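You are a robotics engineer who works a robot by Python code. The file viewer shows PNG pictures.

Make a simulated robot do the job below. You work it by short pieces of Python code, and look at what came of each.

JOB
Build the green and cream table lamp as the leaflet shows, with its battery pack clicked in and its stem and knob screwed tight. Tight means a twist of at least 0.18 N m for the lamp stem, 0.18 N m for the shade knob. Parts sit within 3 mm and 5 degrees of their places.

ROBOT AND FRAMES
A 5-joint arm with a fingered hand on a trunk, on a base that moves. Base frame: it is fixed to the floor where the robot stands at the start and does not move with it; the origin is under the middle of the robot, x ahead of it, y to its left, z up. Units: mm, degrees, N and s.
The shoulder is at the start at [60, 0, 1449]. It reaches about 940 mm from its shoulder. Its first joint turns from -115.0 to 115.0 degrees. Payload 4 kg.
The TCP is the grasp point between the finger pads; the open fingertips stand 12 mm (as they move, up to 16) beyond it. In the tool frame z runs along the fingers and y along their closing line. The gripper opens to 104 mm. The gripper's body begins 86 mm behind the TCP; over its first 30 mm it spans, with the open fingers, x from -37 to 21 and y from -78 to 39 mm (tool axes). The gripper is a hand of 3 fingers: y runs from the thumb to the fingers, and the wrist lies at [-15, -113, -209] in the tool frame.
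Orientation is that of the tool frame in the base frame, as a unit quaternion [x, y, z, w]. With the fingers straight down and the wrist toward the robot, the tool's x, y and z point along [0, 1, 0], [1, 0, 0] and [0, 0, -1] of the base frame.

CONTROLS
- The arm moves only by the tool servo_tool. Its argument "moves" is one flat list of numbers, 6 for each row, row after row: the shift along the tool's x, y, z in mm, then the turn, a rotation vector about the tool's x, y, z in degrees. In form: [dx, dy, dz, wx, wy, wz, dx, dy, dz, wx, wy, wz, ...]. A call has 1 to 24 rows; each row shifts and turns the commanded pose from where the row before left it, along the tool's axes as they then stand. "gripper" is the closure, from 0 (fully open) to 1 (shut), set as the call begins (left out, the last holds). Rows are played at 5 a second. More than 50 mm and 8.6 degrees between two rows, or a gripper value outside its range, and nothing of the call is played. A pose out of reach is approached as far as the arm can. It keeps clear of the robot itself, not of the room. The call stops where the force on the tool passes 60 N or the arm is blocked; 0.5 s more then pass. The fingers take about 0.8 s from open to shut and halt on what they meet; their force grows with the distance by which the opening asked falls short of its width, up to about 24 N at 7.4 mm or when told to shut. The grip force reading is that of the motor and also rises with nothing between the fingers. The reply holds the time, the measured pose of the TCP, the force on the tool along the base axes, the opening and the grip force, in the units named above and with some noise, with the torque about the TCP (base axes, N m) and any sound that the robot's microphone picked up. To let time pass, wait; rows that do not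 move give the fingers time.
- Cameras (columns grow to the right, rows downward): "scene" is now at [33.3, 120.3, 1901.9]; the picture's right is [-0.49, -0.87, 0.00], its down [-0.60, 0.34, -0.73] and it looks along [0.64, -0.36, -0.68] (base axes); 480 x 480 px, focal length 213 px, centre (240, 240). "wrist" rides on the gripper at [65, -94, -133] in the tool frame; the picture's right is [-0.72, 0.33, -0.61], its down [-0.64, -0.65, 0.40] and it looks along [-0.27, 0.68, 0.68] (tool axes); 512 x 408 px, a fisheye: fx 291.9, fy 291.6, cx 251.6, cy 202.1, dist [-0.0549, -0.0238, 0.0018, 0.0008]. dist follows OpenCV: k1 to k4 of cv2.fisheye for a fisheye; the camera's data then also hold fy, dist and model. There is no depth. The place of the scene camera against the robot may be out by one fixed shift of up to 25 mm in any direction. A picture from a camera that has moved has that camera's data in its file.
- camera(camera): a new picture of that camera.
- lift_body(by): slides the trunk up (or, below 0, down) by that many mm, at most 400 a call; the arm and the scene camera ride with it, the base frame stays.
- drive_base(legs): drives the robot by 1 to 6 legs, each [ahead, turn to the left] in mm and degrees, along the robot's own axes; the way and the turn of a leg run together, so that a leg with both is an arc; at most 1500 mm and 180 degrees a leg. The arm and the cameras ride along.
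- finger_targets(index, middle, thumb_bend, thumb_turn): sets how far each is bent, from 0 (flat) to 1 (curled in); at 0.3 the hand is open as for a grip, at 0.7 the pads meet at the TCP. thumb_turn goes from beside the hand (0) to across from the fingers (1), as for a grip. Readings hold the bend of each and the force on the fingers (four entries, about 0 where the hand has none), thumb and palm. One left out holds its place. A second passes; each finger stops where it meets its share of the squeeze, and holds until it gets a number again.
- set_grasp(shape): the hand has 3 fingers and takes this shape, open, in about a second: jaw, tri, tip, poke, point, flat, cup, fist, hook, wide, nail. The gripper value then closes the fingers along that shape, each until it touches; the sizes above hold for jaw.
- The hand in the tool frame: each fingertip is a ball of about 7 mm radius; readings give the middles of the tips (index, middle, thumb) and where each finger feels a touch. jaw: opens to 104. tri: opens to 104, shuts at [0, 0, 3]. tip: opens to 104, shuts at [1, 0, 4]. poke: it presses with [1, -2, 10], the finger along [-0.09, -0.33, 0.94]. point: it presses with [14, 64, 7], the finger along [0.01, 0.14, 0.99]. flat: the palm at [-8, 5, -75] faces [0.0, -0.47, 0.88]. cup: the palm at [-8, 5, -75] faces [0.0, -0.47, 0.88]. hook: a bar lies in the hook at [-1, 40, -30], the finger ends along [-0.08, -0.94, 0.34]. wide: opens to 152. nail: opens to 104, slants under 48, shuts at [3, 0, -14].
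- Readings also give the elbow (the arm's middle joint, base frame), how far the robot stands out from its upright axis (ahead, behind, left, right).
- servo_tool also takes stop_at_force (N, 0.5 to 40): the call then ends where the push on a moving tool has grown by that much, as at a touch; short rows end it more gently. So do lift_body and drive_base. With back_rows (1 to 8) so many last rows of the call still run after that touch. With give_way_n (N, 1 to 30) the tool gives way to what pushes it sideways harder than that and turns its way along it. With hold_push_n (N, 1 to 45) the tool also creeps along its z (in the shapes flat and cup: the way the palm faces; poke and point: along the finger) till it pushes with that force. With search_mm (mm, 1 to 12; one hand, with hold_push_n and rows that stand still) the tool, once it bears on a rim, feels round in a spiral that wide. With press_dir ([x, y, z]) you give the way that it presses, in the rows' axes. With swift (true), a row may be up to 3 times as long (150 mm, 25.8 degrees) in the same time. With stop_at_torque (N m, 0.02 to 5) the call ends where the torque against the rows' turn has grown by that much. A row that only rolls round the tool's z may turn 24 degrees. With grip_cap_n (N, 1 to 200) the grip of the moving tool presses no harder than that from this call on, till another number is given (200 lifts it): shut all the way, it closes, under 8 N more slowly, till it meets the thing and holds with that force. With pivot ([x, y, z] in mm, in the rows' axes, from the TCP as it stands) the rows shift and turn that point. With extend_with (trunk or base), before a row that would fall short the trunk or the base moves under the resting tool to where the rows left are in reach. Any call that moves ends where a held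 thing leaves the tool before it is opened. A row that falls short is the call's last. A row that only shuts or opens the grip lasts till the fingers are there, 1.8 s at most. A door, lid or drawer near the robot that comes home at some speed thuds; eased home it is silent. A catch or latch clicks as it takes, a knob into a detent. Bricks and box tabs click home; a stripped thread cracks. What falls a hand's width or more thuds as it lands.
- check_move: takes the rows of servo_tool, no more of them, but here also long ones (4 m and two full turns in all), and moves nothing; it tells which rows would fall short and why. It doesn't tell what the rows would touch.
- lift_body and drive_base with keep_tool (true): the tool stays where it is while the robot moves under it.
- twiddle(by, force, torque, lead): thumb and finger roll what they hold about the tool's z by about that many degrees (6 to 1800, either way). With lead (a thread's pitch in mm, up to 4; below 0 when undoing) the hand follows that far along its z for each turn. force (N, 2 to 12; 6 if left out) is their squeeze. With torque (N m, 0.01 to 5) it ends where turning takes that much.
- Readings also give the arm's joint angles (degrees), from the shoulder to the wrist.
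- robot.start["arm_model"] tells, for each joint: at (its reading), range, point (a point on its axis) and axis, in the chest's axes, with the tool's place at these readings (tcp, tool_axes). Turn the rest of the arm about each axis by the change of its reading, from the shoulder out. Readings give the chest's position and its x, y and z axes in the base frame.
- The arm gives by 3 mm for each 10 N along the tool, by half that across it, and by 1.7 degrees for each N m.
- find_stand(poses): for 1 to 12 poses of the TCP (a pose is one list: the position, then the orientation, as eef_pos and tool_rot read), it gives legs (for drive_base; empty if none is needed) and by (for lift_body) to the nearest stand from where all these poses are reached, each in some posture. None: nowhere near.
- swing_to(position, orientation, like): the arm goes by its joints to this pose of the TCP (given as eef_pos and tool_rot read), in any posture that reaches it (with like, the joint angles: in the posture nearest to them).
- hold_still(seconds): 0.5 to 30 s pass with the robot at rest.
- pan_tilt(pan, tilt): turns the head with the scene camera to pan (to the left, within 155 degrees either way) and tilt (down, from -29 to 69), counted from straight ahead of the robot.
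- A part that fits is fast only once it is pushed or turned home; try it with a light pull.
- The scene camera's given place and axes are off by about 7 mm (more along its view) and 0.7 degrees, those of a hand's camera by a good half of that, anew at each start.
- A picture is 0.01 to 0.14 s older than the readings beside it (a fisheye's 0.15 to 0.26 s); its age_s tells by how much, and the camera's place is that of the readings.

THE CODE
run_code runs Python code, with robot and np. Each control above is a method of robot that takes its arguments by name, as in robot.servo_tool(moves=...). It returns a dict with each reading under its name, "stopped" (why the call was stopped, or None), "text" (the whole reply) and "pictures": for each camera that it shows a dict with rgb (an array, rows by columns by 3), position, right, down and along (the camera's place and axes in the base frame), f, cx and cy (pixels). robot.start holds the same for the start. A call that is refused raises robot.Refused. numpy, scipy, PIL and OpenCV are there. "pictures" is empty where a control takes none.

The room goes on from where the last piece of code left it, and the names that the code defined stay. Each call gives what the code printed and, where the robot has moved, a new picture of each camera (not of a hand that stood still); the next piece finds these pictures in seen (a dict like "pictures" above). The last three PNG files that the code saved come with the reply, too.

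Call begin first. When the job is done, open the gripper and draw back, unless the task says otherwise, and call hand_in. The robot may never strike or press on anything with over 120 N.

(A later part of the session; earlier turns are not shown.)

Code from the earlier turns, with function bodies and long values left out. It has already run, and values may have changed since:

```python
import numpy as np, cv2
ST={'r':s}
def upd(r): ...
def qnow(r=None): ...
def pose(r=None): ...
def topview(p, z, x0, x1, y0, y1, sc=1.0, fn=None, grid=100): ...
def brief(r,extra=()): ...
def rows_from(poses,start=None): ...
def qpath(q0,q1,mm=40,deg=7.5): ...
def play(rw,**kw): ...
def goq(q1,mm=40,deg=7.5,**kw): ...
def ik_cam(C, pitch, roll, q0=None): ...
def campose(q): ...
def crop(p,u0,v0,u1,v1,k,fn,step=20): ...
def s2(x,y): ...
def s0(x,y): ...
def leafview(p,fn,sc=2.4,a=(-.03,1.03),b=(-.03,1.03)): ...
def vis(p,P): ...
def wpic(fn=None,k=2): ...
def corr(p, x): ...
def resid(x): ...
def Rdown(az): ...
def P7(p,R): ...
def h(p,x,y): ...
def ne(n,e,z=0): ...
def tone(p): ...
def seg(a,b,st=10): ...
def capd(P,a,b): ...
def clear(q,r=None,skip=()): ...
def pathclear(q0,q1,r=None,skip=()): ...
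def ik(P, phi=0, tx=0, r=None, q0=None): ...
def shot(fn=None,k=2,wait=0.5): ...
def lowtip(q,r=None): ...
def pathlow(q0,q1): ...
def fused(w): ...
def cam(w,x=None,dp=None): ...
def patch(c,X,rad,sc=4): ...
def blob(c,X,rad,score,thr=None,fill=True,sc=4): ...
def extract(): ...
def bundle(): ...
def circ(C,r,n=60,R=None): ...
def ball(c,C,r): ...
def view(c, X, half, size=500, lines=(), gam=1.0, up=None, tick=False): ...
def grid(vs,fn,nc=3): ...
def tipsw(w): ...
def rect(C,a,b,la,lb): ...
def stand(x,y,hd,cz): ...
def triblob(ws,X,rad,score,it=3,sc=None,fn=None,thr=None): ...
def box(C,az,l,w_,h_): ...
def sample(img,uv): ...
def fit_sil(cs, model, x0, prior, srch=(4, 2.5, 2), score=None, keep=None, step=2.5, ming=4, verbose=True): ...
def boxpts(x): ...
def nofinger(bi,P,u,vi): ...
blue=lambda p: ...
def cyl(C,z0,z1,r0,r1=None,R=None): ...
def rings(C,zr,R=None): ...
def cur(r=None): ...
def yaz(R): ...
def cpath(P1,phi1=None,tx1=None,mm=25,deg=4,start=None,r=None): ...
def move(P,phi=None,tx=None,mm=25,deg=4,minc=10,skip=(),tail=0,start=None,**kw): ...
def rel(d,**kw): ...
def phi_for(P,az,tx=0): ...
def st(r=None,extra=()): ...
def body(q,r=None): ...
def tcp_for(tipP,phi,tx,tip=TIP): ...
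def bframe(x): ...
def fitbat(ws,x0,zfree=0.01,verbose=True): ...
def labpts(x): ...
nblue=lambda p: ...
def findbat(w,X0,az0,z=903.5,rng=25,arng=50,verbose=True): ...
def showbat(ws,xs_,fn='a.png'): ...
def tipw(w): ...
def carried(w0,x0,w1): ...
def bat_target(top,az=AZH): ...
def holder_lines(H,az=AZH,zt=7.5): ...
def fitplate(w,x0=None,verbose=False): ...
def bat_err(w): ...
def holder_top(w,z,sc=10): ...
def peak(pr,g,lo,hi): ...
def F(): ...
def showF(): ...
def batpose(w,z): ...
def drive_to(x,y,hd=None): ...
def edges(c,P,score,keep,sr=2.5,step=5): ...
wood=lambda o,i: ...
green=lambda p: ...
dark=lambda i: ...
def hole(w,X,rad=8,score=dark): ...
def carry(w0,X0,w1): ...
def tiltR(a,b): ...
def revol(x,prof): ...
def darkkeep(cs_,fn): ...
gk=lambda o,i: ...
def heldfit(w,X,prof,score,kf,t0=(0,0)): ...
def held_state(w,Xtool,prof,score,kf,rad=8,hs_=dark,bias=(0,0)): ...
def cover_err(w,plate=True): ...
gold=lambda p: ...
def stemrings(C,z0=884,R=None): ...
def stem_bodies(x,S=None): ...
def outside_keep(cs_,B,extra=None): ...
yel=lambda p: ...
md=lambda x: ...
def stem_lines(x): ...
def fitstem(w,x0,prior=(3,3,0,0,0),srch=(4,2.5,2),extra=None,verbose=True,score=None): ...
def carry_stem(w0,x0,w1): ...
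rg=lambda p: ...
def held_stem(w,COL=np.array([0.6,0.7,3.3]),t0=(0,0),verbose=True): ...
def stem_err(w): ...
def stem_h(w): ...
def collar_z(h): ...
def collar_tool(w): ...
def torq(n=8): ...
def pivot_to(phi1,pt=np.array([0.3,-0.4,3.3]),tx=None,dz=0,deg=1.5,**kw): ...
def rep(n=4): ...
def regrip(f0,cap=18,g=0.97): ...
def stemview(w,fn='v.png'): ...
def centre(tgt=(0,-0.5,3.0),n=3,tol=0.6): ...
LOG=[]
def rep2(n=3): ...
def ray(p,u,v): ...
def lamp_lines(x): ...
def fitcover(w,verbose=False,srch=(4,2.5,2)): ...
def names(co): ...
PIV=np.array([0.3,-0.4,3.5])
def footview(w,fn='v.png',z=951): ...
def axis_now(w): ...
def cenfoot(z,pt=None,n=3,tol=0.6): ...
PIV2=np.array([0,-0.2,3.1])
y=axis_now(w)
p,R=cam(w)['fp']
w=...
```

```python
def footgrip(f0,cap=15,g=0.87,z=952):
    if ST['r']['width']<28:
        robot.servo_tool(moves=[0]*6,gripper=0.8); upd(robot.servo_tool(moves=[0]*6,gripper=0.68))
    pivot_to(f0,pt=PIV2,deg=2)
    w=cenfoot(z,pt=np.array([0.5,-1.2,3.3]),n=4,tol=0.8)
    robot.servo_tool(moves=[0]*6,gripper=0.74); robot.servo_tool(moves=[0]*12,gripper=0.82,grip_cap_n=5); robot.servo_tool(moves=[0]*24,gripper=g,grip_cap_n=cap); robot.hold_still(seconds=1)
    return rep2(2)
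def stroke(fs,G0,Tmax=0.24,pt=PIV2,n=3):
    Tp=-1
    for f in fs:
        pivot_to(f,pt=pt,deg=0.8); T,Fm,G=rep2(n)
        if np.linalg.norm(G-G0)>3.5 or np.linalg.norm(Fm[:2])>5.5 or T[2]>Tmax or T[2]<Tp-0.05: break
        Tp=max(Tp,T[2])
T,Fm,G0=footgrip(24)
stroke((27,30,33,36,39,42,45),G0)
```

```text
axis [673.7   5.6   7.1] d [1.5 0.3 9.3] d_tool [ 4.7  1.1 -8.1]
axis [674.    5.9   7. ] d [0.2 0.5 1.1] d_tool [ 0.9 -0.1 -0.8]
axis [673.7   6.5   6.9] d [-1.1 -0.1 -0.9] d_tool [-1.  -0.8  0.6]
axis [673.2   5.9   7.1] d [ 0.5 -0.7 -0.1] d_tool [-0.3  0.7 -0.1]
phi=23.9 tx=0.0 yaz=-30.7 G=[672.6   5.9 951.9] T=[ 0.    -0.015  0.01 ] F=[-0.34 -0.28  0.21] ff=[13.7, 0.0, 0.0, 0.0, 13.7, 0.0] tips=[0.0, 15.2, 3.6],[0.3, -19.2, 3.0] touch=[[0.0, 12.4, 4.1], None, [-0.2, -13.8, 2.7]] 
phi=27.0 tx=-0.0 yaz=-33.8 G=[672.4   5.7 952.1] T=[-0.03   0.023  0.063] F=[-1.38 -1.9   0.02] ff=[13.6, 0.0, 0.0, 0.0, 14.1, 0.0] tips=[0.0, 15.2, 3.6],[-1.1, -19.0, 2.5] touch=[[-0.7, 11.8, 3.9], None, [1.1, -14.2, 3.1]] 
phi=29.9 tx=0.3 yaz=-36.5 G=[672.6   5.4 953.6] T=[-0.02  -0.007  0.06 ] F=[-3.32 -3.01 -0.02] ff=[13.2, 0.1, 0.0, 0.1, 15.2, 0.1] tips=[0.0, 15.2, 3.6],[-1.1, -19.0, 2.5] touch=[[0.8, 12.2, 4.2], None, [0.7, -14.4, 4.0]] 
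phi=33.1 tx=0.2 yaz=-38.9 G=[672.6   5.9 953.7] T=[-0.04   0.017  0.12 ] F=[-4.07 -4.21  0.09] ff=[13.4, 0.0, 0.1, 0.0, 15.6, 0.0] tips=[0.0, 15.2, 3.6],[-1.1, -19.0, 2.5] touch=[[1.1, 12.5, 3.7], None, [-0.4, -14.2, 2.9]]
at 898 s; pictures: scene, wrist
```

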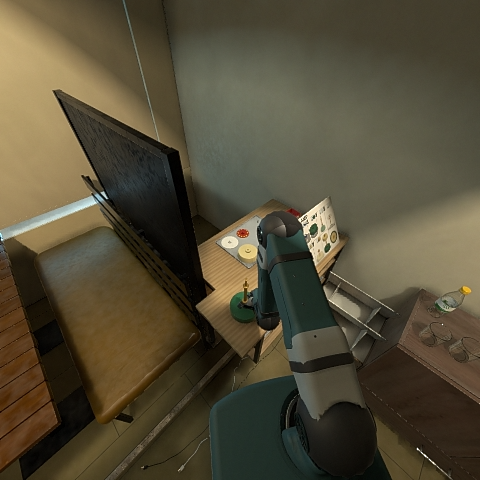

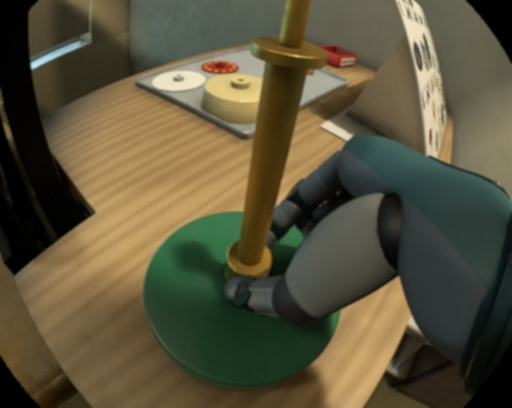

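```python
def nullF(Fm,k=0.4,tol=1.2,fz=0):
    e=np.array(Fm)-[0,0,fz]
    if np.linalg.norm(e)>tol: rel(e*k); return True
    return False
def stroke(fs,Tmax=0.24,pt=PIV2,n=3,fz=0):
    Tp=-1; Fm=F()
    for f in fs:
        e=(np.array(Fm)-[0,0,fz])*0.4
        if np.linalg.norm(e)>0.4: rel(np.clip(e,-2,2))
        pivot_to(f,pt=pt,deg=0.8); T,Fm,G=rep2(n)
        if np.linalg.norm(Fm[:2])>6 or T[2]>Tmax or T[2]<Tp-0.05: break
        Tp=max(Tp,T[2])
rel(F()*0.4); rep2(2)
stroke((36,39,42,45,48,51))
```

```text
phi=33.1 tx=-0.0 yaz=-38.9 G=[672.7   3.4 952. ] T=[-0.005 -0.01   0.145] F=[-1.58 -1.34 -0.07] ff=[12.1, 0.1, 0.0, 0.0, 14.5, 0.1] tips=[0.0, 15.2, 3.6],[0.9, -19.0, 2.9] touch=[[0.4, 11.7, 4.2], None, [1.8, -13.9, 3.2]] 
phi=35.6 tx=0.1 yaz=-41.0 G=[671.    3.2 950.2] T=[-0.047  0.007  0.143] F=[-3.11 -0.29 -0.1 ] ff=[11.5, 0.0, 0.0, 0.0, 15.4, 0.0] tips=[-0.3, 14.6, 2.6],[0.9, -19.0, 2.9] touch=[[0.6, 11.4, 4.4], None, [2.6, -14.0, 4.1]] 
phi=39.2 tx=0.1 yaz=-43.3 G=[671.8   3.2 951.4] T=[-0.03  -0.013  0.173] F=[-0.77 -2.25  0.05] ff=[14.0, 0.1, 0.0, 0.1, 14.7, 0.0] tips=[-0.2, 16.5, 2.9],[-0.4, -18.1, 3.1] touch=[[1.2, 11.9, 4.2], None, [2.2, -13.6, 4.3]] 
phi=42.2 tx=0.1 yaz=-45.4 G=[671.    4.3 952. ] T=[-0.027 -0.003  0.127] F=[-0.97 -0.64 -0.17] ff=[13.0, 0.0, 0.1, 0.0, 14.6, 0.0] tips=[-0.2, 16.5, 2.9],[-0.4, -18.1, 3.1] touch=[[0.3, 12.4, 3.8], None, [1.7, -14.4, 4.3]] 
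phi=44.8 tx=-0.2 yaz=-46.5 G=[670.2   3.7 952.3] T=[-0.027  0.003  0.15 ] F=[-0.66  1.63  0.  ] ff=[11.9, 0.0, 0.1, 0.0, 14.4, 0.0] tips=[-0.1, 14.5, 4.0],[-0.4, -18.1, 3.1] touch=[[-0.5, 10.9, 4.8], None, [2.5, -13.3, 5.8]] 
phi=48.0 tx=0.1 yaz=-48.2 G=[671.1   4.8 952.8] T=[-0.05   0.02   0.123] F=[-1.65 -0.75  0.21] ff=[13.1, 0.1, 0.0, 0.1, 15.3, 0.0] tips=[0.2, 15.3, 3.8],[-0.3, -17.1, 2.7] touch=[[0.7, 12.0, 4.5], None, [0.9, -13.6, 4.5]] 
phi=50.9 tx=0.1 yaz=-49.7 G=[669.1   1.6 952. ] T=[-0.08  -0.01   0.043] F=[-4.24 -0.29 -0.13] ff=[9.4, 0.0, 0.1, 0.0, 12.7, 0.1] tips=[-0.1, 14.2, 3.3],[0.8, -17.1, 3.0] touch=[[1.9, 11.8, 5.5], None, [3.3, -13.1, 4.7]]
at 918 s; pictures: scene, wrist
```

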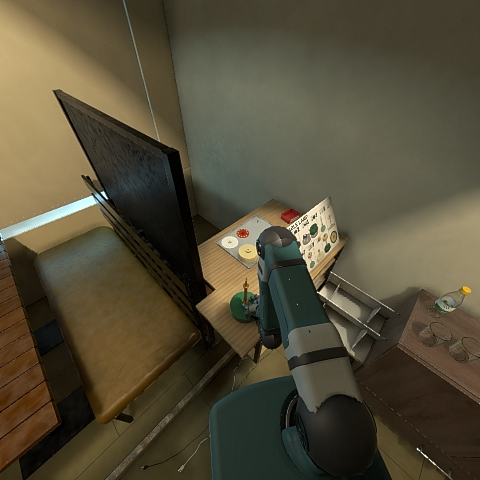

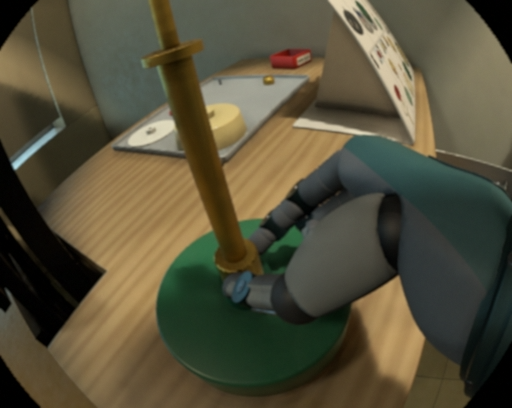

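```python
robot.servo_tool(moves=[0]*6,gripper=0.8); upd(robot.servo_tool(moves=[0]*6,gripper=0.62))
pivot_to(28,pt=PIV2,deg=2); w=shot(); y=axis_now(w); PLC=np.r_[y[:2],0]; print(y, stem_h(w))
move(tcp_for(PLC+[0,0,990],28,0,PIV),mm=8,stop_at_force=3,tail=1)
def fr(r): upd(r); print(r['bend'],r['fingertips'],r['finger forces'],r['width'],r.get('shape'))
fr(robot.servo_tool(moves=[0]*6,gripper=0.74))
for tt in (0.95,0.9,0.85,0.8,1.0):
    fr(robot.finger_targets(thumb_turn=tt))
w=shot('w.png')
```

```text
[674.085   5.476   6.731] (np.float64(941.22), np.float64(0.29), np.float64(11.21))
[0.59, 0.93, 0.6, 1.0] [[0.1, 20.6, 3.7], [-8.7, -3.3, -46.9], [0.1, -21.2, 3.2]] [0.0, 0.0, 0.0, 0.1, 0.0, 0.0] 25.8 tip
[0.59, 0.93, 0.6, 0.98] [[0.1, 20.6, 3.7], [-8.7, -3.3, -46.9], [6.3, -21.5, 2.7]] [0.2, 0.0, 0.0, 0.0, 0.0, 0.0] 27.9 fingers
[0.59, 0.93, 0.6, 0.94] [[0.1, 20.6, 3.7], [-8.7, -3.3, -46.9], [12.7, -22.5, 2.4]] [0.0, 0.1, 0.1, 0.0, 0.0, 0.0] 30.9 fingers
[0.59, 0.93, 0.59, 0.89] [[0.1, 20.6, 3.7], [-8.7, -3.3, -46.9], [20.3, -23.3, 2.0]] [0.0, 0.0, 0.1, 0.1, 0.0, 0.1] 33.4 fingers
[0.59, 0.93, 0.59, 0.85] [[0.1, 20.6, 3.7], [-8.7, -3.3, -46.9], [26.1, -22.9, 1.0]] [0.0, 0.0, 0.0, 0.0, 0.0, 0.0] 36.3 fingers
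[0.59, 0.93, 0.59, 1.0] [[0.1, 20.6, 3.7], [-8.7, -3.3, -46.9], [0.6, -21.7, 3.3]] [0.0, 0.0, 0.0, 0.0, 0.1, 0.1] 27.8 fingers
at 933 s; pictures: scene, wrist, w.png
```

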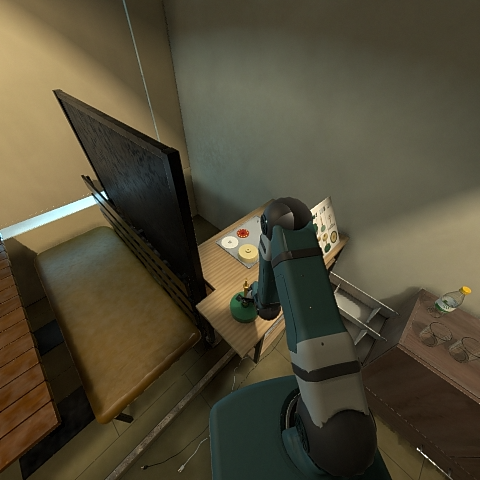

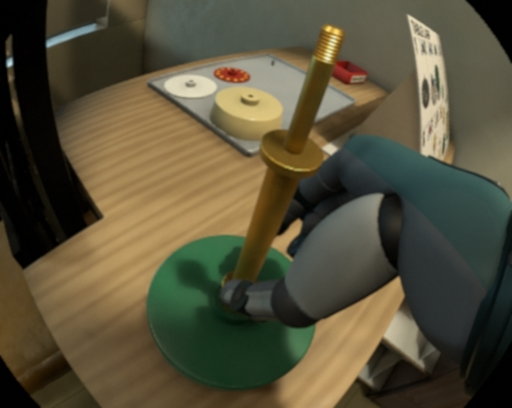

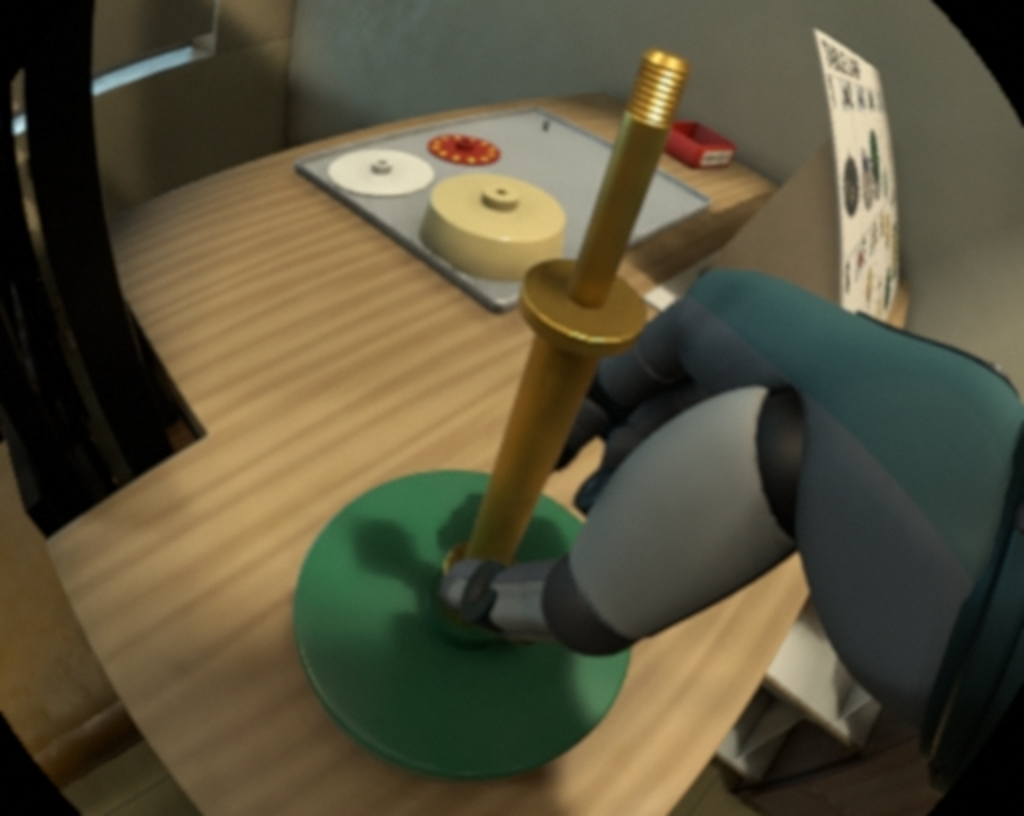

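```python
fr(robot.servo_tool(moves=[0]*6,gripper=0.62))
move(tcp_for(PLC+[0,0,953],24,0,PIV),24,0,mm=6,stop_at_force=3,tail=1)
T,Fm,G0=footgrip(24,z=951)
print(ST['r']['bend'],ST['r']['shape'])
for tt in (0.99,0.98,0.97):
    fr(robot.finger_targets(thumb_turn=tt)); T,Fm,G=rep2(2)
    if np.linalg.norm(Fm)>6: break
```

```text
[0.54, 0.93, 0.55, 1.0] [[0.0, 26.9, 3.9], [-8.7, -3.3, -46.9], [-0.2, -28.6, 2.7]] [0.0, 0.0, 0.1, 0.1, 0.0, 0.0] 37.6 tip
axis [674.4   6.1   6.6] d [-1.7  0.5 -3.2] d_tool [-1.7 -1.8  2.7]
axis [673.8   5.3   7.2] d [ 0.4 -0.7  0.2] d_tool [-0.2  0.6 -0.4]
phi=24.0 tx=-0.1 yaz=-30.9 G=[673.8   4.9 950.5] T=[0.01  0.02  0.035] F=[-1.8   0.54 -0.15] ff=[13.2, 0.0, 0.0, 0.0, 15.4, 0.0] tips=[-0.5, 15.5, 3.6],[-1.0, -17.5, 2.7] touch=[[0.3, 11.7, 2.8], None, [0.5, -13.2, 2.8]] 
[0.63, 1.0, 0.62, 1.0] tip
[0.63, 1.0, 0.62, 1.0] [[0.9, 16.3, 3.7], [-8.0, -2.0, -58.7], [1.9, -17.7, 3.5]] [13.0, 0.0, 0.1, 0.0, 14.5, 0.0] 19.7 fingers
phi=23.9 tx=-0.1 yaz=-30.8 G=[673.8   4.7 950.7] T=[-0.005  0.015  0.095] F=[-2.76 -3.46 -0.21] ff=[13.3, 0.0, 0.1, 0.1, 14.6, 0.1] tips=[0.9, 16.3, 3.7],[1.9, -17.7, 3.5] touch=[[-0.3, 12.6, 4.2], None, [2.3, -12.9, 4.1]] 
[0.63, 1.0, 0.63, 0.99] [[0.9, 16.3, 3.7], [-8.0, -2.0, -58.7], [2.6, -18.5, 2.8]] [13.4, 0.0, 0.1, 0.1, 14.3, 0.0] 19.8 fingers
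phi=23.9 tx=-0.3 yaz=-30.5 G=[673.6   6.7 949.6] T=[-0.035 -0.045  0.08 ] F=[-2.02 -3.36  0.13] ff=[12.3, 0.1, 0.0, 0.0, 10.9, 0.0] tips=[1.4, 15.8, 3.9],[10.9, -17.8, 3.2] touch=[[-0.1, 12.1, 2.4], None, [8.8, -12.2, 1.9]] 
[0.63, 1.0, 0.64, 0.97] [[-0.5, 16.3, 3.2], [-8.0, -2.0, -58.7], [8.8, -17.0, 3.1]] [12.1, 0.0, 0.0, 0.0, 14.4, 0.1] 18.5 fingers
phi=24.0 tx=-0.3 yaz=-30.8 G=[674.1   6.7 949.9] T=[-0.02  -0.025  0.045] F=[0.21 3.14 0.06] ff=[11.9, 0.1, 0.1, 0.0, 14.6, 0.1] tips=[-0.5, 16.3, 3.2],[8.8, -17.0, 3.1] touch=[[0.4, 11.7, 3.3], None, [7.2, -11.6, 3.6]]
at 949 s; pictures: scene, wrist
```

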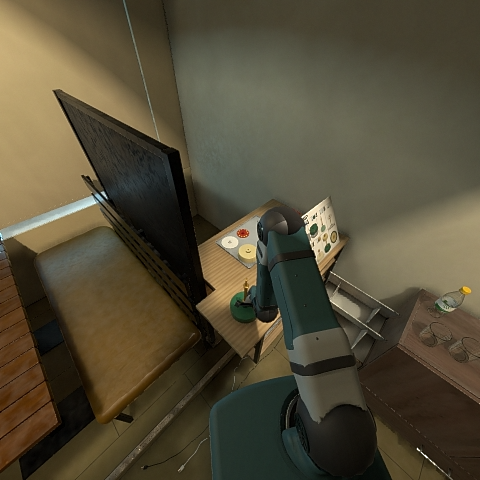

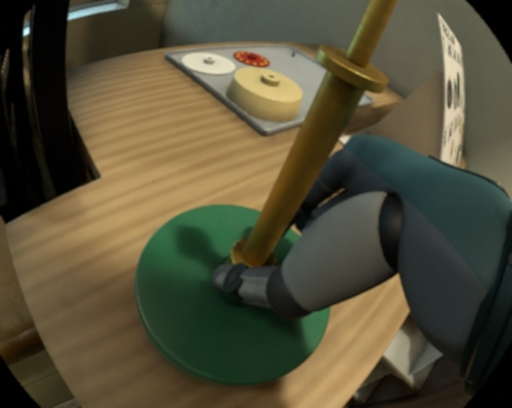

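```python
fr(robot.finger_targets(index=0.56,thumb_bend=0.55)); fr(robot.finger_targets(thumb_turn=1.0)); fr(robot.servo_tool(moves=[0]*6,gripper=0.6)); rep2(1)
w=shot(); y=axis_now(w); PLC=np.r_[y[:2],0]; print(y)
move(tcp_for(PLC+[0,0,975],30,0,PIV),30,0,mm=6,stop_at_force=3,tail=1)
fr(robot.set_grasp(shape='tri')); print(F())
fr(robot.servo_tool(moves=[0]*6,gripper=0.62))
move(tcp_for(PLC+[0,0,953],24,0,PIV),24,0,mm=6,stop_at_force=3,tail=1)
w=cenfoot(952,pt=np.array([0,-1,3.3]),n=3,tol=0.8); footview(w); w=shot('w.png')
```

```text
[0.56, 1.0, 0.55, 0.98] [[4.3, 24.6, 4.1], [-8.0, -2.0, -58.7], [3.8, -29.1, 3.1]] [0.0, 0.2, 0.0, 0.0, 0.1, 0.0] 38.6 fingers
[0.56, 1.0, 0.55, 1.0] [[6.4, 24.9, 3.7], [-8.0, -2.0, -58.7], [-0.4, -28.0, 2.9]] [0.0, 0.0, 0.1, 0.0, 0.1, 0.1] 37.7 fingers
[0.53, 0.93, 0.55, 1.0] [[0.1, 28.3, 4.2], [-9.1, -4.2, -48.0], [-0.4, -28.0, 2.9]] [0.1, 0.0, 0.0, 0.0, 0.0, 0.0] 39.5 tip
phi=24.0 tx=-0.2 yaz=-30.8 G=[673.5   6.2 951. ] T=[ 0.01  0.   -0.03] F=[-0.49  0.02  0.07] ff=[0.0, 0.0, 0.0, 0.0, 0.0, 0.1] tips=[0.1, 28.3, 4.2],[-0.4, -28.0, 2.9] touch=None 
[673.264   5.182   7.153]
[0.31, 0.37, 0.36, 0.98] [[8.6, 57.8, 3.0], [-9.1, 49.9, 3.5], [-0.7, -59.7, 0.1]] [0.0, 0.0, 0.1, 0.0, 0.1, 0.1] 89.7 tri
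[-0.5  0.6 -0.4]
[0.55, 0.55, 0.54, 1.0] [[8.4, 26.0, 4.6], [-8.9, 26.8, 4.4], [-0.8, -27.5, 3.4]] [0.1, 0.0, 0.0, 0.0, 0.0, 0.0] 40.2 tri
axis [673.4   5.5   7. ] d [ 1.7  0.9 -1.2] d_tool [1.  1.  1.8]
axis [674.5   6.5   7.2] d [ 0.6  0.1 -0.4] d_tool [0.1 0.4 0.5]
at 962 s; pictures: scene, wrist, v.png, w.png
```

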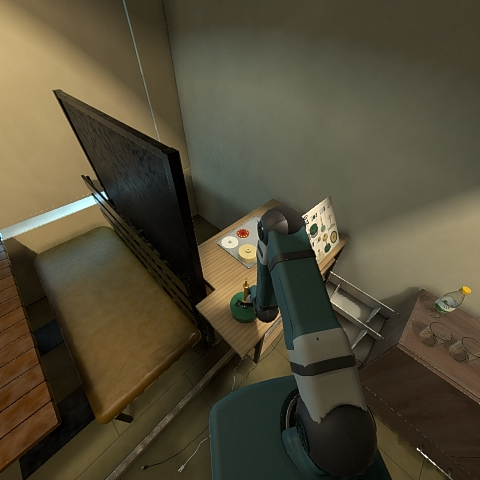

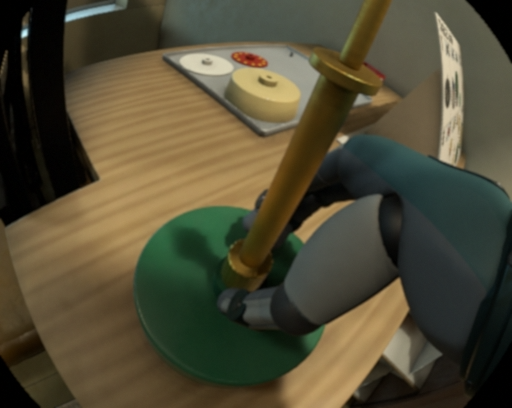

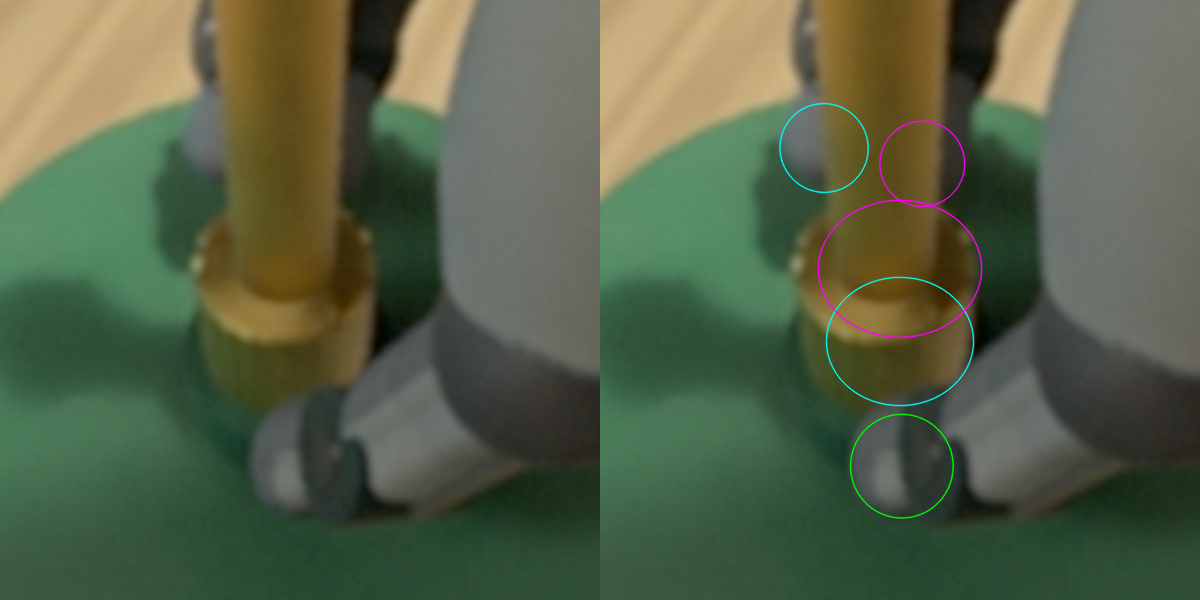

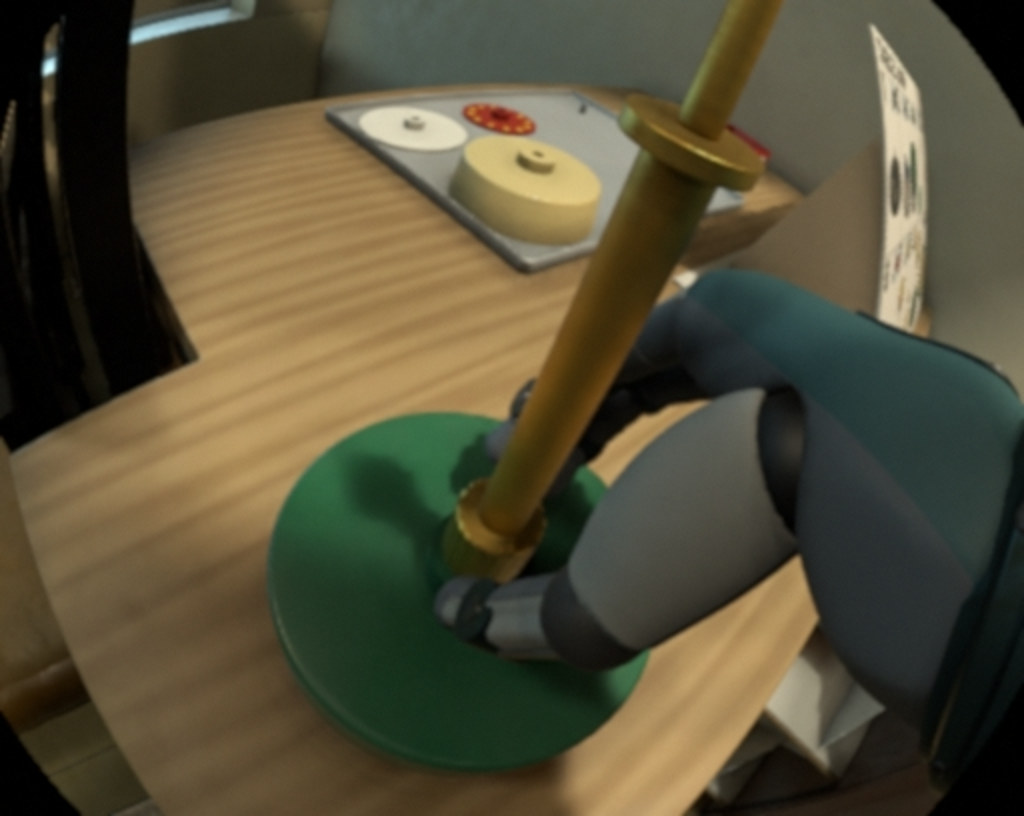

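```python
def rep2(n=3):
    T,Fm=torq(n); r=ST['r']; P,f,t=cur(); R=pose()[1]; G=P+R@np.array([0.3,-0.4,3.3])
    LOG.append((r['time'],f,yaz(R),T[2],*Fm,*G))
    print(f"phi={f:.1f} tx={t:.1f} yaz={yaz(R):.1f} G={G.round(1)} T={T} F={Fm} g={r['grip_force']} ff={[r['finger forces'][i] for i in (0,1,4)]} tips={r['fingertips']} touch={r.get('touch')} {r.get('heard','')}"); return T,Fm,G
robot.servo_tool(moves=[0]*6,gripper=0.74); robot.servo_tool(moves=[0]*12,gripper=0.84,grip_cap_n=5); rep2(1)
robot.servo_tool(moves=[0]*24,gripper=0.89,grip_cap_n=16); robot.hold_still(seconds=1); T,Fm,G0=rep2(2)
Tp=0
for f in (27,30,33,36,39):
    pivot_to(f,pt=PIV2,deg=1); T,Fm,G=rep2(3)
    if np.linalg.norm(Fm[:2])>7 or T[2]>0.24 or T[2]<Tp-0.05: break
    Tp=max(Tp,T[2])
```

```text
phi=24.2 tx=-0.2 yaz=-31.0 G=[674.1   6.  952.6] T=[ 0.03  0.05 -0.01] F=[-2.06  1.79  0.42] g=5.0 ff=[1.3, 0.6, 4.7] tips=[[9.5, 16.7, 2.7], [-9.1, 16.0, 2.1], [0.2, -19.0, 3.1]] touch=[[7.7, 11.3, 3.3], [-6.8, 9.9, 4.3], [0.6, -13.0, 3.0]] 
phi=24.1 tx=-0.2 yaz=-31.0 G=[673.8   6.  952.4] T=[0.025 0.01  0.02 ] F=[-2.9   1.9   0.13] g=16.2 ff=[6.5, 4.7, 14.9] tips=[[9.2, 16.9, 2.6], [-9.2, 14.7, 3.0], [-0.2, -17.8, 3.5]] touch=[[8.1, 12.0, 3.5], [-6.1, 10.9, 5.3], [0.5, -13.5, 3.0]] 
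phi=26.8 tx=-0.5 yaz=-33.6 G=[672.4   5.5 950.6] T=[-0.017  0.04   0.027] F=[-2.82  2.88  0.03] g=16.2 ff=[6.5, 5.0, 15.1] tips=[[9.2, 16.9, 2.6], [-9.2, 14.7, 3.0], [-0.2, -17.8, 3.5]] touch=[[8.2, 12.4, 2.4], [-6.1, 9.8, 5.8], [1.2, -12.9, 2.2]] 
phi=29.8 tx=-0.1 yaz=-36.4 G=[672.3   5.6 950.7] T=[-0.043  0.013  0.077] F=[-4.01  2.7   1.02] g=15.5 ff=[6.4, 5.8, 16.2] tips=[[9.2, 16.9, 2.6], [-9.2, 14.7, 3.0], [-0.4, -18.1, 3.1]] touch=[[7.8, 12.4, 3.8], [-5.7, 10.9, 6.9], [0.7, -12.4, 3.5]] 
phi=33.2 tx=-0.1 yaz=-39.1 G=[672.3   5.6 950.8] T=[-0.033  0.033  0.127] F=[-4.53  1.58  0.37] g=15.9 ff=[7.1, 5.6, 17.1] tips=[[8.1, 16.2, 4.2], [-9.2, 14.7, 3.0], [-0.2, -17.8, 2.6]] touch=[[6.9, 12.0, 2.5], [-4.9, 11.0, 6.7], [-0.3, -13.8, 2.8]] 
phi=35.8 tx=-0.3 yaz=-40.8 G=[673.1   5.  952.2] T=[-0.053  0.037  0.163] F=[-4.88  0.39 -0.18] g=16.1 ff=[8.3, 5.6, 17.4] tips=[[8.1, 16.2, 4.2], [-9.2, 14.7, 3.0], [-0.3, -17.1, 2.2]] touch=[[7.4, 12.0, 3.0], [-5.9, 11.1, 6.9], [0.1, -13.3, 2.8]] 
phi=38.9 tx=-0.1 yaz=-43.0 G=[673.2   5.3 952.2] T=[-0.1   0.06  0.19] F=[-6.76 -2.22 -0.07] g=16.3 ff=[8.7, 7.1, 18.6] tips=[[8.1, 16.2, 4.2], [-9.2, 14.7, 3.0], [-0.1, -18.6, 3.5]] touch=[[7.0, 11.5, 2.5], [-6.8, 11.7, 5.8], [0.7, -12.7, 3.5]]
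at 980 s; pictures: scene, wrist
```

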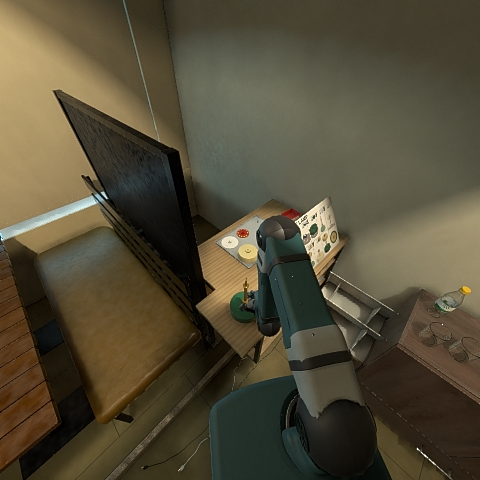

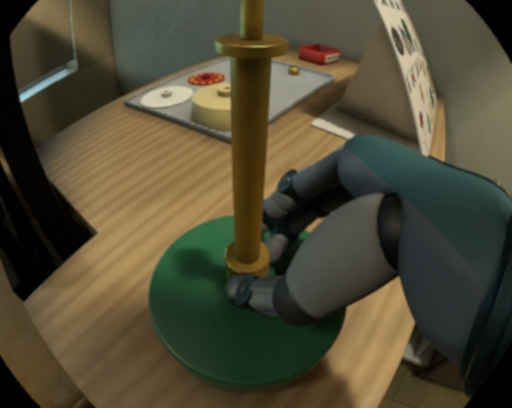

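```python
def taxis(T,Fm):
    P=pose()[0]; d=(P[:2]-PLC[:2])/1000; return T[2]+d[0]*Fm[1]-d[1]*Fm[0]
PLC=np.array([673.7,5.7,0])
rel(F()*[0.3,0.3,0]); T,Fm,G=rep2(4); print('Taxis',taxis(T,Fm))
Tp=T[2]
for f in (41,43,45,47,49):
    if np.linalg.norm(Fm[:2])>4: rel(Fm*[0.25,0.25,0])
    pivot_to(f,pt=PIV2,deg=1); T,Fm,G=rep2(4); print('Taxis',taxis(T,Fm))
    if np.linalg.norm(Fm[:2])>8 or T[2]>0.26 or T[2]<Tp-0.05: break
    Tp=max(Tp,T[2])
```

```text
phi=39.1 tx=-0.2 yaz=-42.9 G=[672.8   5.2 952.2] T=[-0.082  0.035  0.19 ] F=[-3.09 -1.25 -0.  ] g=15.8 ff=[9.4, 6.3, 16.8] tips=[[7.9, 17.6, 4.4], [-9.2, 14.7, 3.0], [-0.4, -16.4, 1.3]] touch=[[7.0, 13.5, 3.2], [-5.6, 11.8, 6.6], [1.0, -13.2, 3.3]] 
Taxis 0.18502500000000005
phi=41.1 tx=-0.5 yaz=-44.3 G=[672.1   6.4 952.4] T=[-0.098  0.025  0.192] F=[-2.82 -0.53 -0.19] g=15.8 ff=[9.9, 6.1, 16.6] tips=[[7.9, 17.6, 4.4], [-9.2, 14.7, 3.0], [0.2, -16.9, 2.3]] touch=[[6.1, 12.9, 3.5], [-6.4, 12.2, 6.9], [0.5, -13.5, 3.6]] 
Taxis 0.189924
phi=42.7 tx=-0.3 yaz=-45.0 G=[672.1   6.2 952.4] T=[-0.065  0.032  0.218] F=[-2.94  1.73  0.14] g=16.0 ff=[10.1, 5.1, 17.2] tips=[[7.9, 17.6, 4.4], [-9.2, 14.7, 3.0], [0.2, -16.9, 2.3]] touch=[[6.6, 12.0, 3.1], [-6.0, 11.9, 7.1], [0.5, -12.7, 3.7]] 
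Taxis 0.20822699999999997
phi=45.1 tx=-0.6 yaz=-46.4 G=[671.9   6.1 952.5] T=[-0.103  0.038  0.178] F=[-2.72 -0.15 -0.06] g=15.9 ff=[10.0, 6.5, 16.1] tips=[[7.9, 17.6, 4.4], [-9.2, 14.7, 3.0], [-0.5, -17.1, 3.0]] touch=[[7.0, 13.4, 2.9], [-6.8, 12.4, 7.2], [0.8, -13.0, 3.8]] 
Taxis 0.174158
phi=47.0 tx=-0.5 yaz=-47.4 G=[671.9   6.  952.5] T=[-0.075  0.057  0.188] F=[-2.7   0.02 -0.02] g=15.7 ff=[9.7, 6.1, 16.2] tips=[[7.9, 17.6, 4.4], [-9.2, 14.7, 3.0], [0.5, -18.1, 3.1]] touch=[[6.3, 13.0, 3.5], [-6.1, 11.2, 7.6], [1.3, -13.7, 3.8]] 
Taxis 0.18307
phi=49.2 tx=-0.4 yaz=-48.4 G=[672.    5.  952.7] T=[-0.038  0.073  0.14 ] F=[-5.29 -0.07  0.08] g=16.6 ff=[9.4, 4.2, 17.7] tips=[[7.9, 17.6, 4.4], [-8.8, 15.9, 3.4], [0.5, -18.1, 3.1]] touch=[[7.2, 12.0, 2.5], [-5.8, 11.6, 7.5], [1.6, -12.7, 3.8]] 
Taxis 0.12543300000000002
at 997 s; pictures: scene, wrist
```

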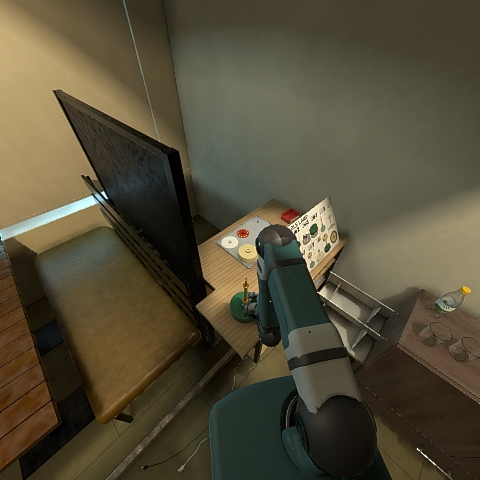

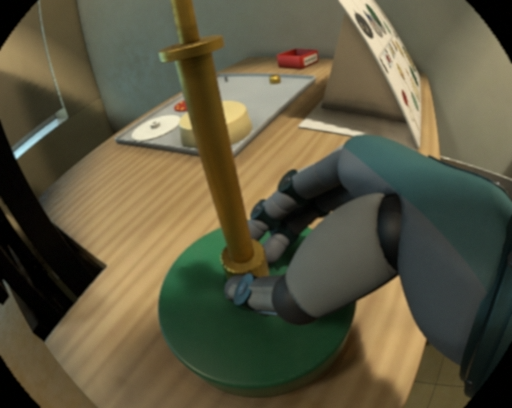

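```python
def trigrip(f0,cap,g,z=952,pt=np.array([0,-1.5,3.3])):
    if ST['r']['width']<30:
        robot.servo_tool(moves=[0]*6,gripper=0.82); upd(robot.servo_tool(moves=[0]*6,gripper=0.68))
    pivot_to(f0,pt=PIV2,deg=2)
    w=cenfoot(z,pt=pt,n=4,tol=0.8); PLC[:2]=axis_now(w)[:2]
    robot.servo_tool(moves=[0]*6,gripper=0.74); robot.servo_tool(moves=[0]*12,gripper=0.84,grip_cap_n=5); robot.servo_tool(moves=[0]*24,gripper=g,grip_cap_n=cap); robot.hold_still(seconds=1)
    return rep2(2)
def tristroke(fs,Tmax=0.26,Fm=None,ftol=3.5,pt=PIV2,n=3):
    Tp=-1; Fm=F()
    for f in fs:
        if np.linalg.norm(Fm[:2])>ftol: rel(np.clip(Fm*[0.25,0.25,0],-2,2))
        pivot_to(f,pt=pt,deg=1); T,Fm,G=rep2(n); Ta=taxis(T,Fm); print('   Taxis',round(Ta,3))
        if np.linalg.norm(Fm[:2])>8 or Ta>Tmax or Ta<Tp-0.05: break
        Tp=max(Tp,Ta)
trigrip(24,21,0.92)
tristroke((28,32,35,38,41,44))
```

```text
axis [674.4   5.1   6.8] d [2.9 1.  0.6] d_tool [2.3 1.9 0.5]
axis [674.5   5.    7.2] d [-0.1 -0.5  0.1] d_tool [-0.4  0.2 -0.3]
phi=24.5 tx=-0.6 yaz=-31.0 G=[674.2   6.3 952. ] T=[-0.01  -0.035  0.045] F=[-3.28  4.12  0.85] g=20.6 ff=[8.1, 8.9, 21.3] tips=[[8.7, 14.6, 3.0], [-9.4, 15.1, 2.3], [0.3, -16.2, 3.0]] touch=[[6.0, 12.2, 2.1], [-6.3, 11.3, 7.8], [0.1, -13.0, 3.2]] 
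phi=27.7 tx=-0.3 yaz=-34.2 G=[674.3   6.6 951.9] T=[-0.073  0.023  0.057] F=[-3.11 -0.57  0.05] g=21.3 ff=[9.3, 9.9, 20.8] tips=[[9.3, 15.1, 4.1], [-9.4, 15.1, 2.3], [-1.1, -16.9, 3.3]] touch=[[7.1, 11.1, 3.4], [-7.0, 12.5, 7.3], [0.9, -12.7, 3.5]] 
   Taxis 0.057
phi=31.9 tx=-0.5 yaz=-37.5 G=[673.7   6.2 953.6] T=[-0.107  0.01   0.163] F=[-2.71 -1.8  -0.12] g=21.1 ff=[10.3, 10.2, 21.8] tips=[[8.6, 16.0, 4.0], [-8.3, 15.7, 3.1], [-1.1, -16.9, 3.3]] touch=[[7.6, 12.2, 3.5], [-7.8, 11.8, 6.5], [-1.1, -12.8, 2.5]] 
   Taxis 0.164
phi=35.0 tx=-0.4 yaz=-39.8 G=[673.7   6.4 953.7] T=[-0.103  0.04   0.207] F=[-3.39 -4.52  0.01] g=20.9 ff=[10.1, 11.7, 22.2] tips=[[8.6, 16.0, 4.0], [-9.5, 16.5, 3.0], [-1.1, -16.9, 3.3]] touch=[[7.2, 11.4, 2.9], [-6.2, 12.4, 5.8], [0.2, -13.1, 2.9]] 
   Taxis 0.214
phi=37.8 tx=-0.5 yaz=-41.8 G=[673.5   6.2 953.7] T=[-0.107  0.01   0.25 ] F=[-2.65 -3.36 -0.1 ] g=20.9 ff=[10.1, 10.9, 22.6] tips=[[8.6, 16.0, 4.0], [-9.7, 14.7, 2.8], [-1.1, -16.9, 3.3]] touch=[[7.5, 11.6, 2.6], [-6.5, 11.6, 6.4], [-0.4, -12.2, 4.1]] 
   Taxis 0.256
phi=41.1 tx=-0.4 yaz=-44.1 G=[671.1   5.6 951.4] T=[-0.107  0.01   0.19 ] F=[-2.66 -1.72  0.12] g=21.2 ff=[11.1, 9.0, 21.7] tips=[[8.6, 16.0, 4.0], [-9.0, 15.4, 2.6], [-0.4, -17.0, 2.8]] touch=[[7.3, 11.8, 3.0], [-6.0, 11.4, 8.1], [0.0, -12.4, 3.8]] 
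   Taxis 0.194
at 1024 s; pictures: scene, wrist
```

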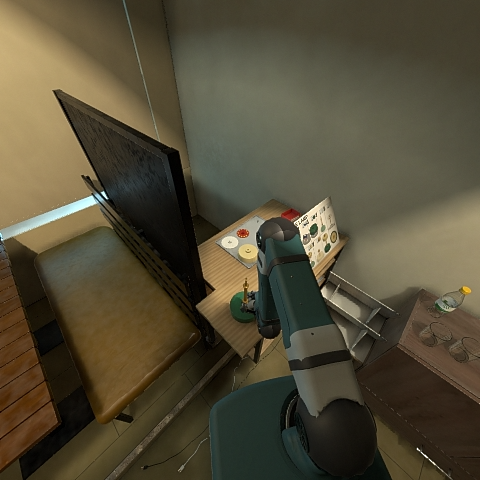

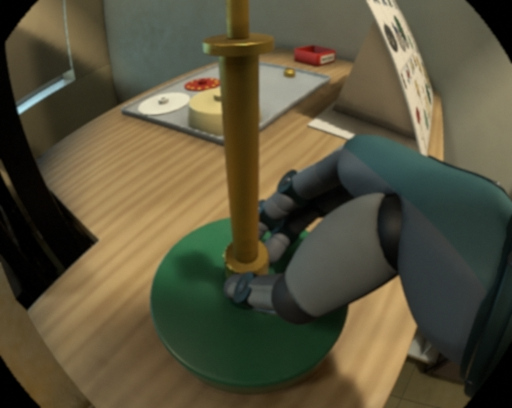

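```python
trigrip(24,23,0.93)
tristroke((28,31,33,35,37,39,41),Tmax=0.275,n=4)
```

```text
axis [674.8   5.4   7. ] d [ 1.7  0.3 -1.2] d_tool [0.5 1.2 1.6]
axis [674.6   6.2   7.2] d [-0.1 -0.3  0.9] d_tool [ 0.1  0.  -1. ]
axis [674.    5.6   7.1] d [-0.2  0.3 -0. ] d_tool [ 0.1 -0.3  0.1]
phi=24.2 tx=-0.3 yaz=-30.9 G=[673.1   6.4 953.3] T=[-0.055 -0.005  0.02 ] F=[-3.06  4.66  0.4 ] g=23.5 ff=[9.7, 7.0, 22.2] tips=[[9.3, 15.1, 3.4], [-8.8, 15.7, 2.2], [0.3, -18.0, 3.1]] touch=[[7.1, 10.6, 2.1], [-5.7, 11.6, 7.8], [0.2, -13.4, 3.8]] 
phi=27.8 tx=-0.2 yaz=-34.5 G=[673.8   6.9 952.7] T=[-0.062  0.012  0.055] F=[-2.54  3.51  0.98] g=22.1 ff=[12.2, 9.2, 22.5] tips=[[9.0, 15.5, 4.3], [-9.7, 15.4, 3.7], [0.4, -18.0, 3.4]] touch=[[6.6, 11.8, 2.8], [-5.9, 12.4, 7.7], [-0.1, -13.1, 2.7]] 
   Taxis 0.051
phi=30.9 tx=-0.6 yaz=-36.8 G=[673.6   7.1 952.7] T=[-0.115 -0.015  0.108] F=[-0.55 -0.89  2.94] g=22.7 ff=[13.6, 10.9, 23.3] tips=[[6.8, 16.4, 3.8], [-9.7, 15.4, 3.7], [-0.4, -17.0, 2.7]] touch=[[6.2, 11.2, 4.2], [-6.6, 11.8, 8.1], [0.2, -13.2, 2.5]] 
   Taxis 0.109
phi=33.1 tx=-0.4 yaz=-38.5 G=[674.3   5.9 953.5] T=[-0.138  0.005  0.135] F=[-1.27 -2.58  1.98] g=23.1 ff=[13.7, 11.5, 23.6] tips=[[6.8, 16.4, 3.8], [-9.7, 15.4, 3.7], [-0.7, -16.8, 3.0]] touch=[[5.8, 12.0, 3.4], [-5.9, 12.3, 7.1], [-0.7, -12.9, 2.6]] 
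   Taxis 0.135
phi=34.9 tx=-0.5 yaz=-39.9 G=[674.1   5.9 953.4] T=[-0.098  0.015  0.088] F=[-1.28 -2.79  2.35] g=22.8 ff=[12.7, 11.2, 23.1] tips=[[7.9, 15.8, 4.5], [-9.2, 15.7, 2.7], [-0.7, -16.8, 3.0]] touch=[[7.2, 12.4, 3.1], [-6.2, 11.4, 7.1], [0.4, -12.0, 2.6]] 
   Taxis 0.089
phi=37.0 tx=-0.2 yaz=-41.5 G=[672.6   6.7 952.4] T=[-0.082  0.07   0.132] F=[-3.26 -4.36  1.5 ] g=22.9 ff=[13.8, 9.6, 23.8] tips=[[10.1, 16.0, 4.6], [-9.6, 15.1, 2.5], [0.4, -17.3, 3.4]] touch=[[8.6, 12.0, 3.8], [-6.4, 11.9, 7.0], [1.0, -12.0, 3.3]] 
   Taxis 0.141
phi=38.8 tx=-0.2 yaz=-42.8 G=[673.1   4.3 951.9] T=[-0.107  0.078  0.145] F=[-2.76 -4.93 -0.11] g=22.6 ff=[15.6, 12.0, 24.3] tips=[[8.6, 15.0, 4.2], [-7.5, 15.2, 4.2], [0.9, -16.9, 3.1]] touch=[[8.0, 11.9, 3.4], [-5.0, 11.6, 8.4], [1.5, -12.3, 2.5]] 
   Taxis 0.147
phi=41.1 tx=-0.4 yaz=-44.1 G=[672.9   3.9 952.1] T=[-0.082  0.073  0.188] F=[-2.21 -2.63  0.25] g=23.3 ff=[14.2, 10.2, 23.0] tips=[[6.6, 16.1, 4.1], [-7.5, 15.2, 4.2], [0.9, -16.9, 3.1]] touch=[[5.4, 11.5, 3.4], [-4.9, 12.5, 7.5], [2.0, -13.3, 3.9]] 
   Taxis 0.186
at 1059 s; pictures: scene, wrist
```

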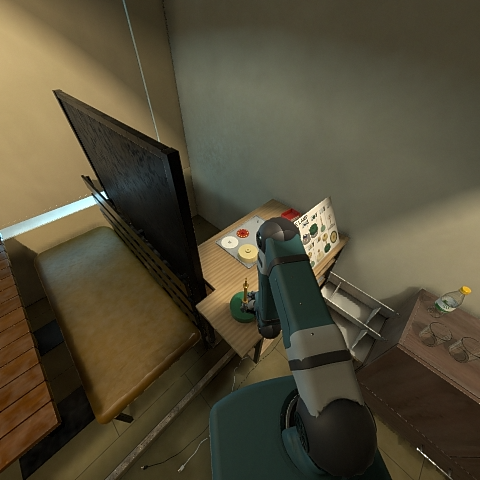

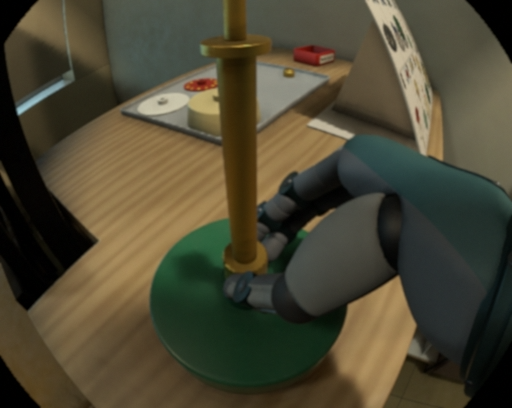

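```python
KNOWN=set(ST['r'].keys())|{'mean force',"joints allow a turn about the tool's z of",'touch'}
def upd(r):
    ST['r']=r
    for k in r:
        if k not in KNOWN: print('   >>',k,':',r[k])
    return r
def torq(n=8):
    rs=[upd(robot.hold_still(seconds=0.5)) for _ in range(n)]
    return np.mean([r['torque'] for r in rs],0).round(3),np.mean([r['mean force'] for r in rs],0).round(2)
trigrip(24,20,0.92,pt=np.array([0,-0.8,3.3]))
tristroke((28,32,35,37,39,41),Tmax=0.26,n=4)
```

```text
axis [675.3   5.9   6.8] d [ 2.9  1.4 -1.7] d_tool [1.8 1.7 2.7]
axis [674.8   5.2   7.3] d [-0.1 -0.7 -0.3] d_tool [-0.7  0.2  0. ]
phi=24.6 tx=-0.5 yaz=-31.2 G=[674.2   8.4 950.6] T=[-0.02  0.    0.02] F=[-2.17  3.28  0.15] g=19.4 ff=[8.1, 7.2, 18.8] tips=[[7.7, 15.0, 3.5], [-9.5, 15.0, 2.7], [-0.7, -16.6, 3.2]] touch=[[6.6, 12.3, 2.0], [-6.7, 11.5, 6.8], [0.3, -13.0, 2.6]] 
phi=27.6 tx=-0.3 yaz=-34.0 G=[673.8   7.5 952.7] T=[-0.048 -0.002  0.075] F=[-0.64  1.8   2.45] g=20.3 ff=[9.8, 7.8, 17.9] tips=[[7.9, 15.7, 2.8], [-8.9, 16.5, 2.7], [-0.7, -17.6, 2.6]] touch=[[6.4, 12.0, 1.8], [-7.7, 12.0, 6.3], [0.1, -11.8, 3.1]] 
   Taxis 0.072
phi=31.8 tx=-0.2 yaz=-37.6 G=[673.9   7.7 952.9] T=[-0.058  0.048  0.158] F=[-2.57 -0.28  0.22] g=19.8 ff=[11.6, 9.2, 20.4] tips=[[8.0, 16.1, 4.1], [-8.9, 16.5, 2.7], [-0.7, -17.6, 2.6]] touch=[[5.5, 12.4, 2.9], [-7.1, 11.8, 5.2], [-0.4, -11.5, 2.1]] 
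   Taxis 0.16
phi=35.2 tx=-0.2 yaz=-40.1 G=[673.9   7.9 953.1] T=[-0.1    0.045  0.185] F=[-3.33 -4.   -0.04] g=20.1 ff=[11.1, 10.1, 20.6] tips=[[8.0, 16.1, 4.1], [-8.9, 16.5, 2.7], [-0.7, -17.6, 2.6]] touch=[[6.8, 12.1, 2.9], [-8.7, 12.4, 3.5], [-0.5, -12.0, 3.3]] 
   Taxis 0.196
phi=36.9 tx=-0.4 yaz=-41.2 G=[674.    7.4 952.3] T=[-0.098  0.017  0.245] F=[-2.43 -2.47  0.33] g=19.8 ff=[10.7, 8.9, 20.8] tips=[[8.0, 16.1, 4.1], [-8.9, 16.5, 2.7], [-1.3, -16.6, 2.0]] touch=[[7.1, 11.3, 3.1], [-8.2, 11.7, 4.6], [-0.5, -12.5, 3.1]] 
   Taxis 0.251
phi=39.1 tx=-0.5 yaz=-42.6 G=[673.9   7.2 952.4] T=[-0.115  0.023  0.24 ] F=[-2.84 -2.64  0.02] g=20.2 ff=[11.1, 8.3, 21.0] tips=[[8.0, 16.1, 4.1], [-8.9, 16.5, 2.7], [-0.4, -16.1, 3.4]] touch=[[7.0, 11.9, 2.9], [-7.0, 11.6, 3.9], [1.1, -11.9, 3.0]] 
   Taxis 0.246
phi=41.0 tx=-0.5 yaz=-43.8 G=[674.    6.  951.3] T=[-0.132  0.01   0.252] F=[-2.09 -2.3   0.02] g=19.9 ff=[11.4, 9.2, 20.9] tips=[[8.0, 16.1, 4.1], [-8.9, 16.5, 2.7], [-0.4, -16.1, 3.4]] touch=[[6.7, 11.9, 3.1], [-7.7, 11.6, 4.9], [1.2, -13.1, 3.0]] 
   Taxis 0.255
at 1090 s; pictures: scene, wrist
```

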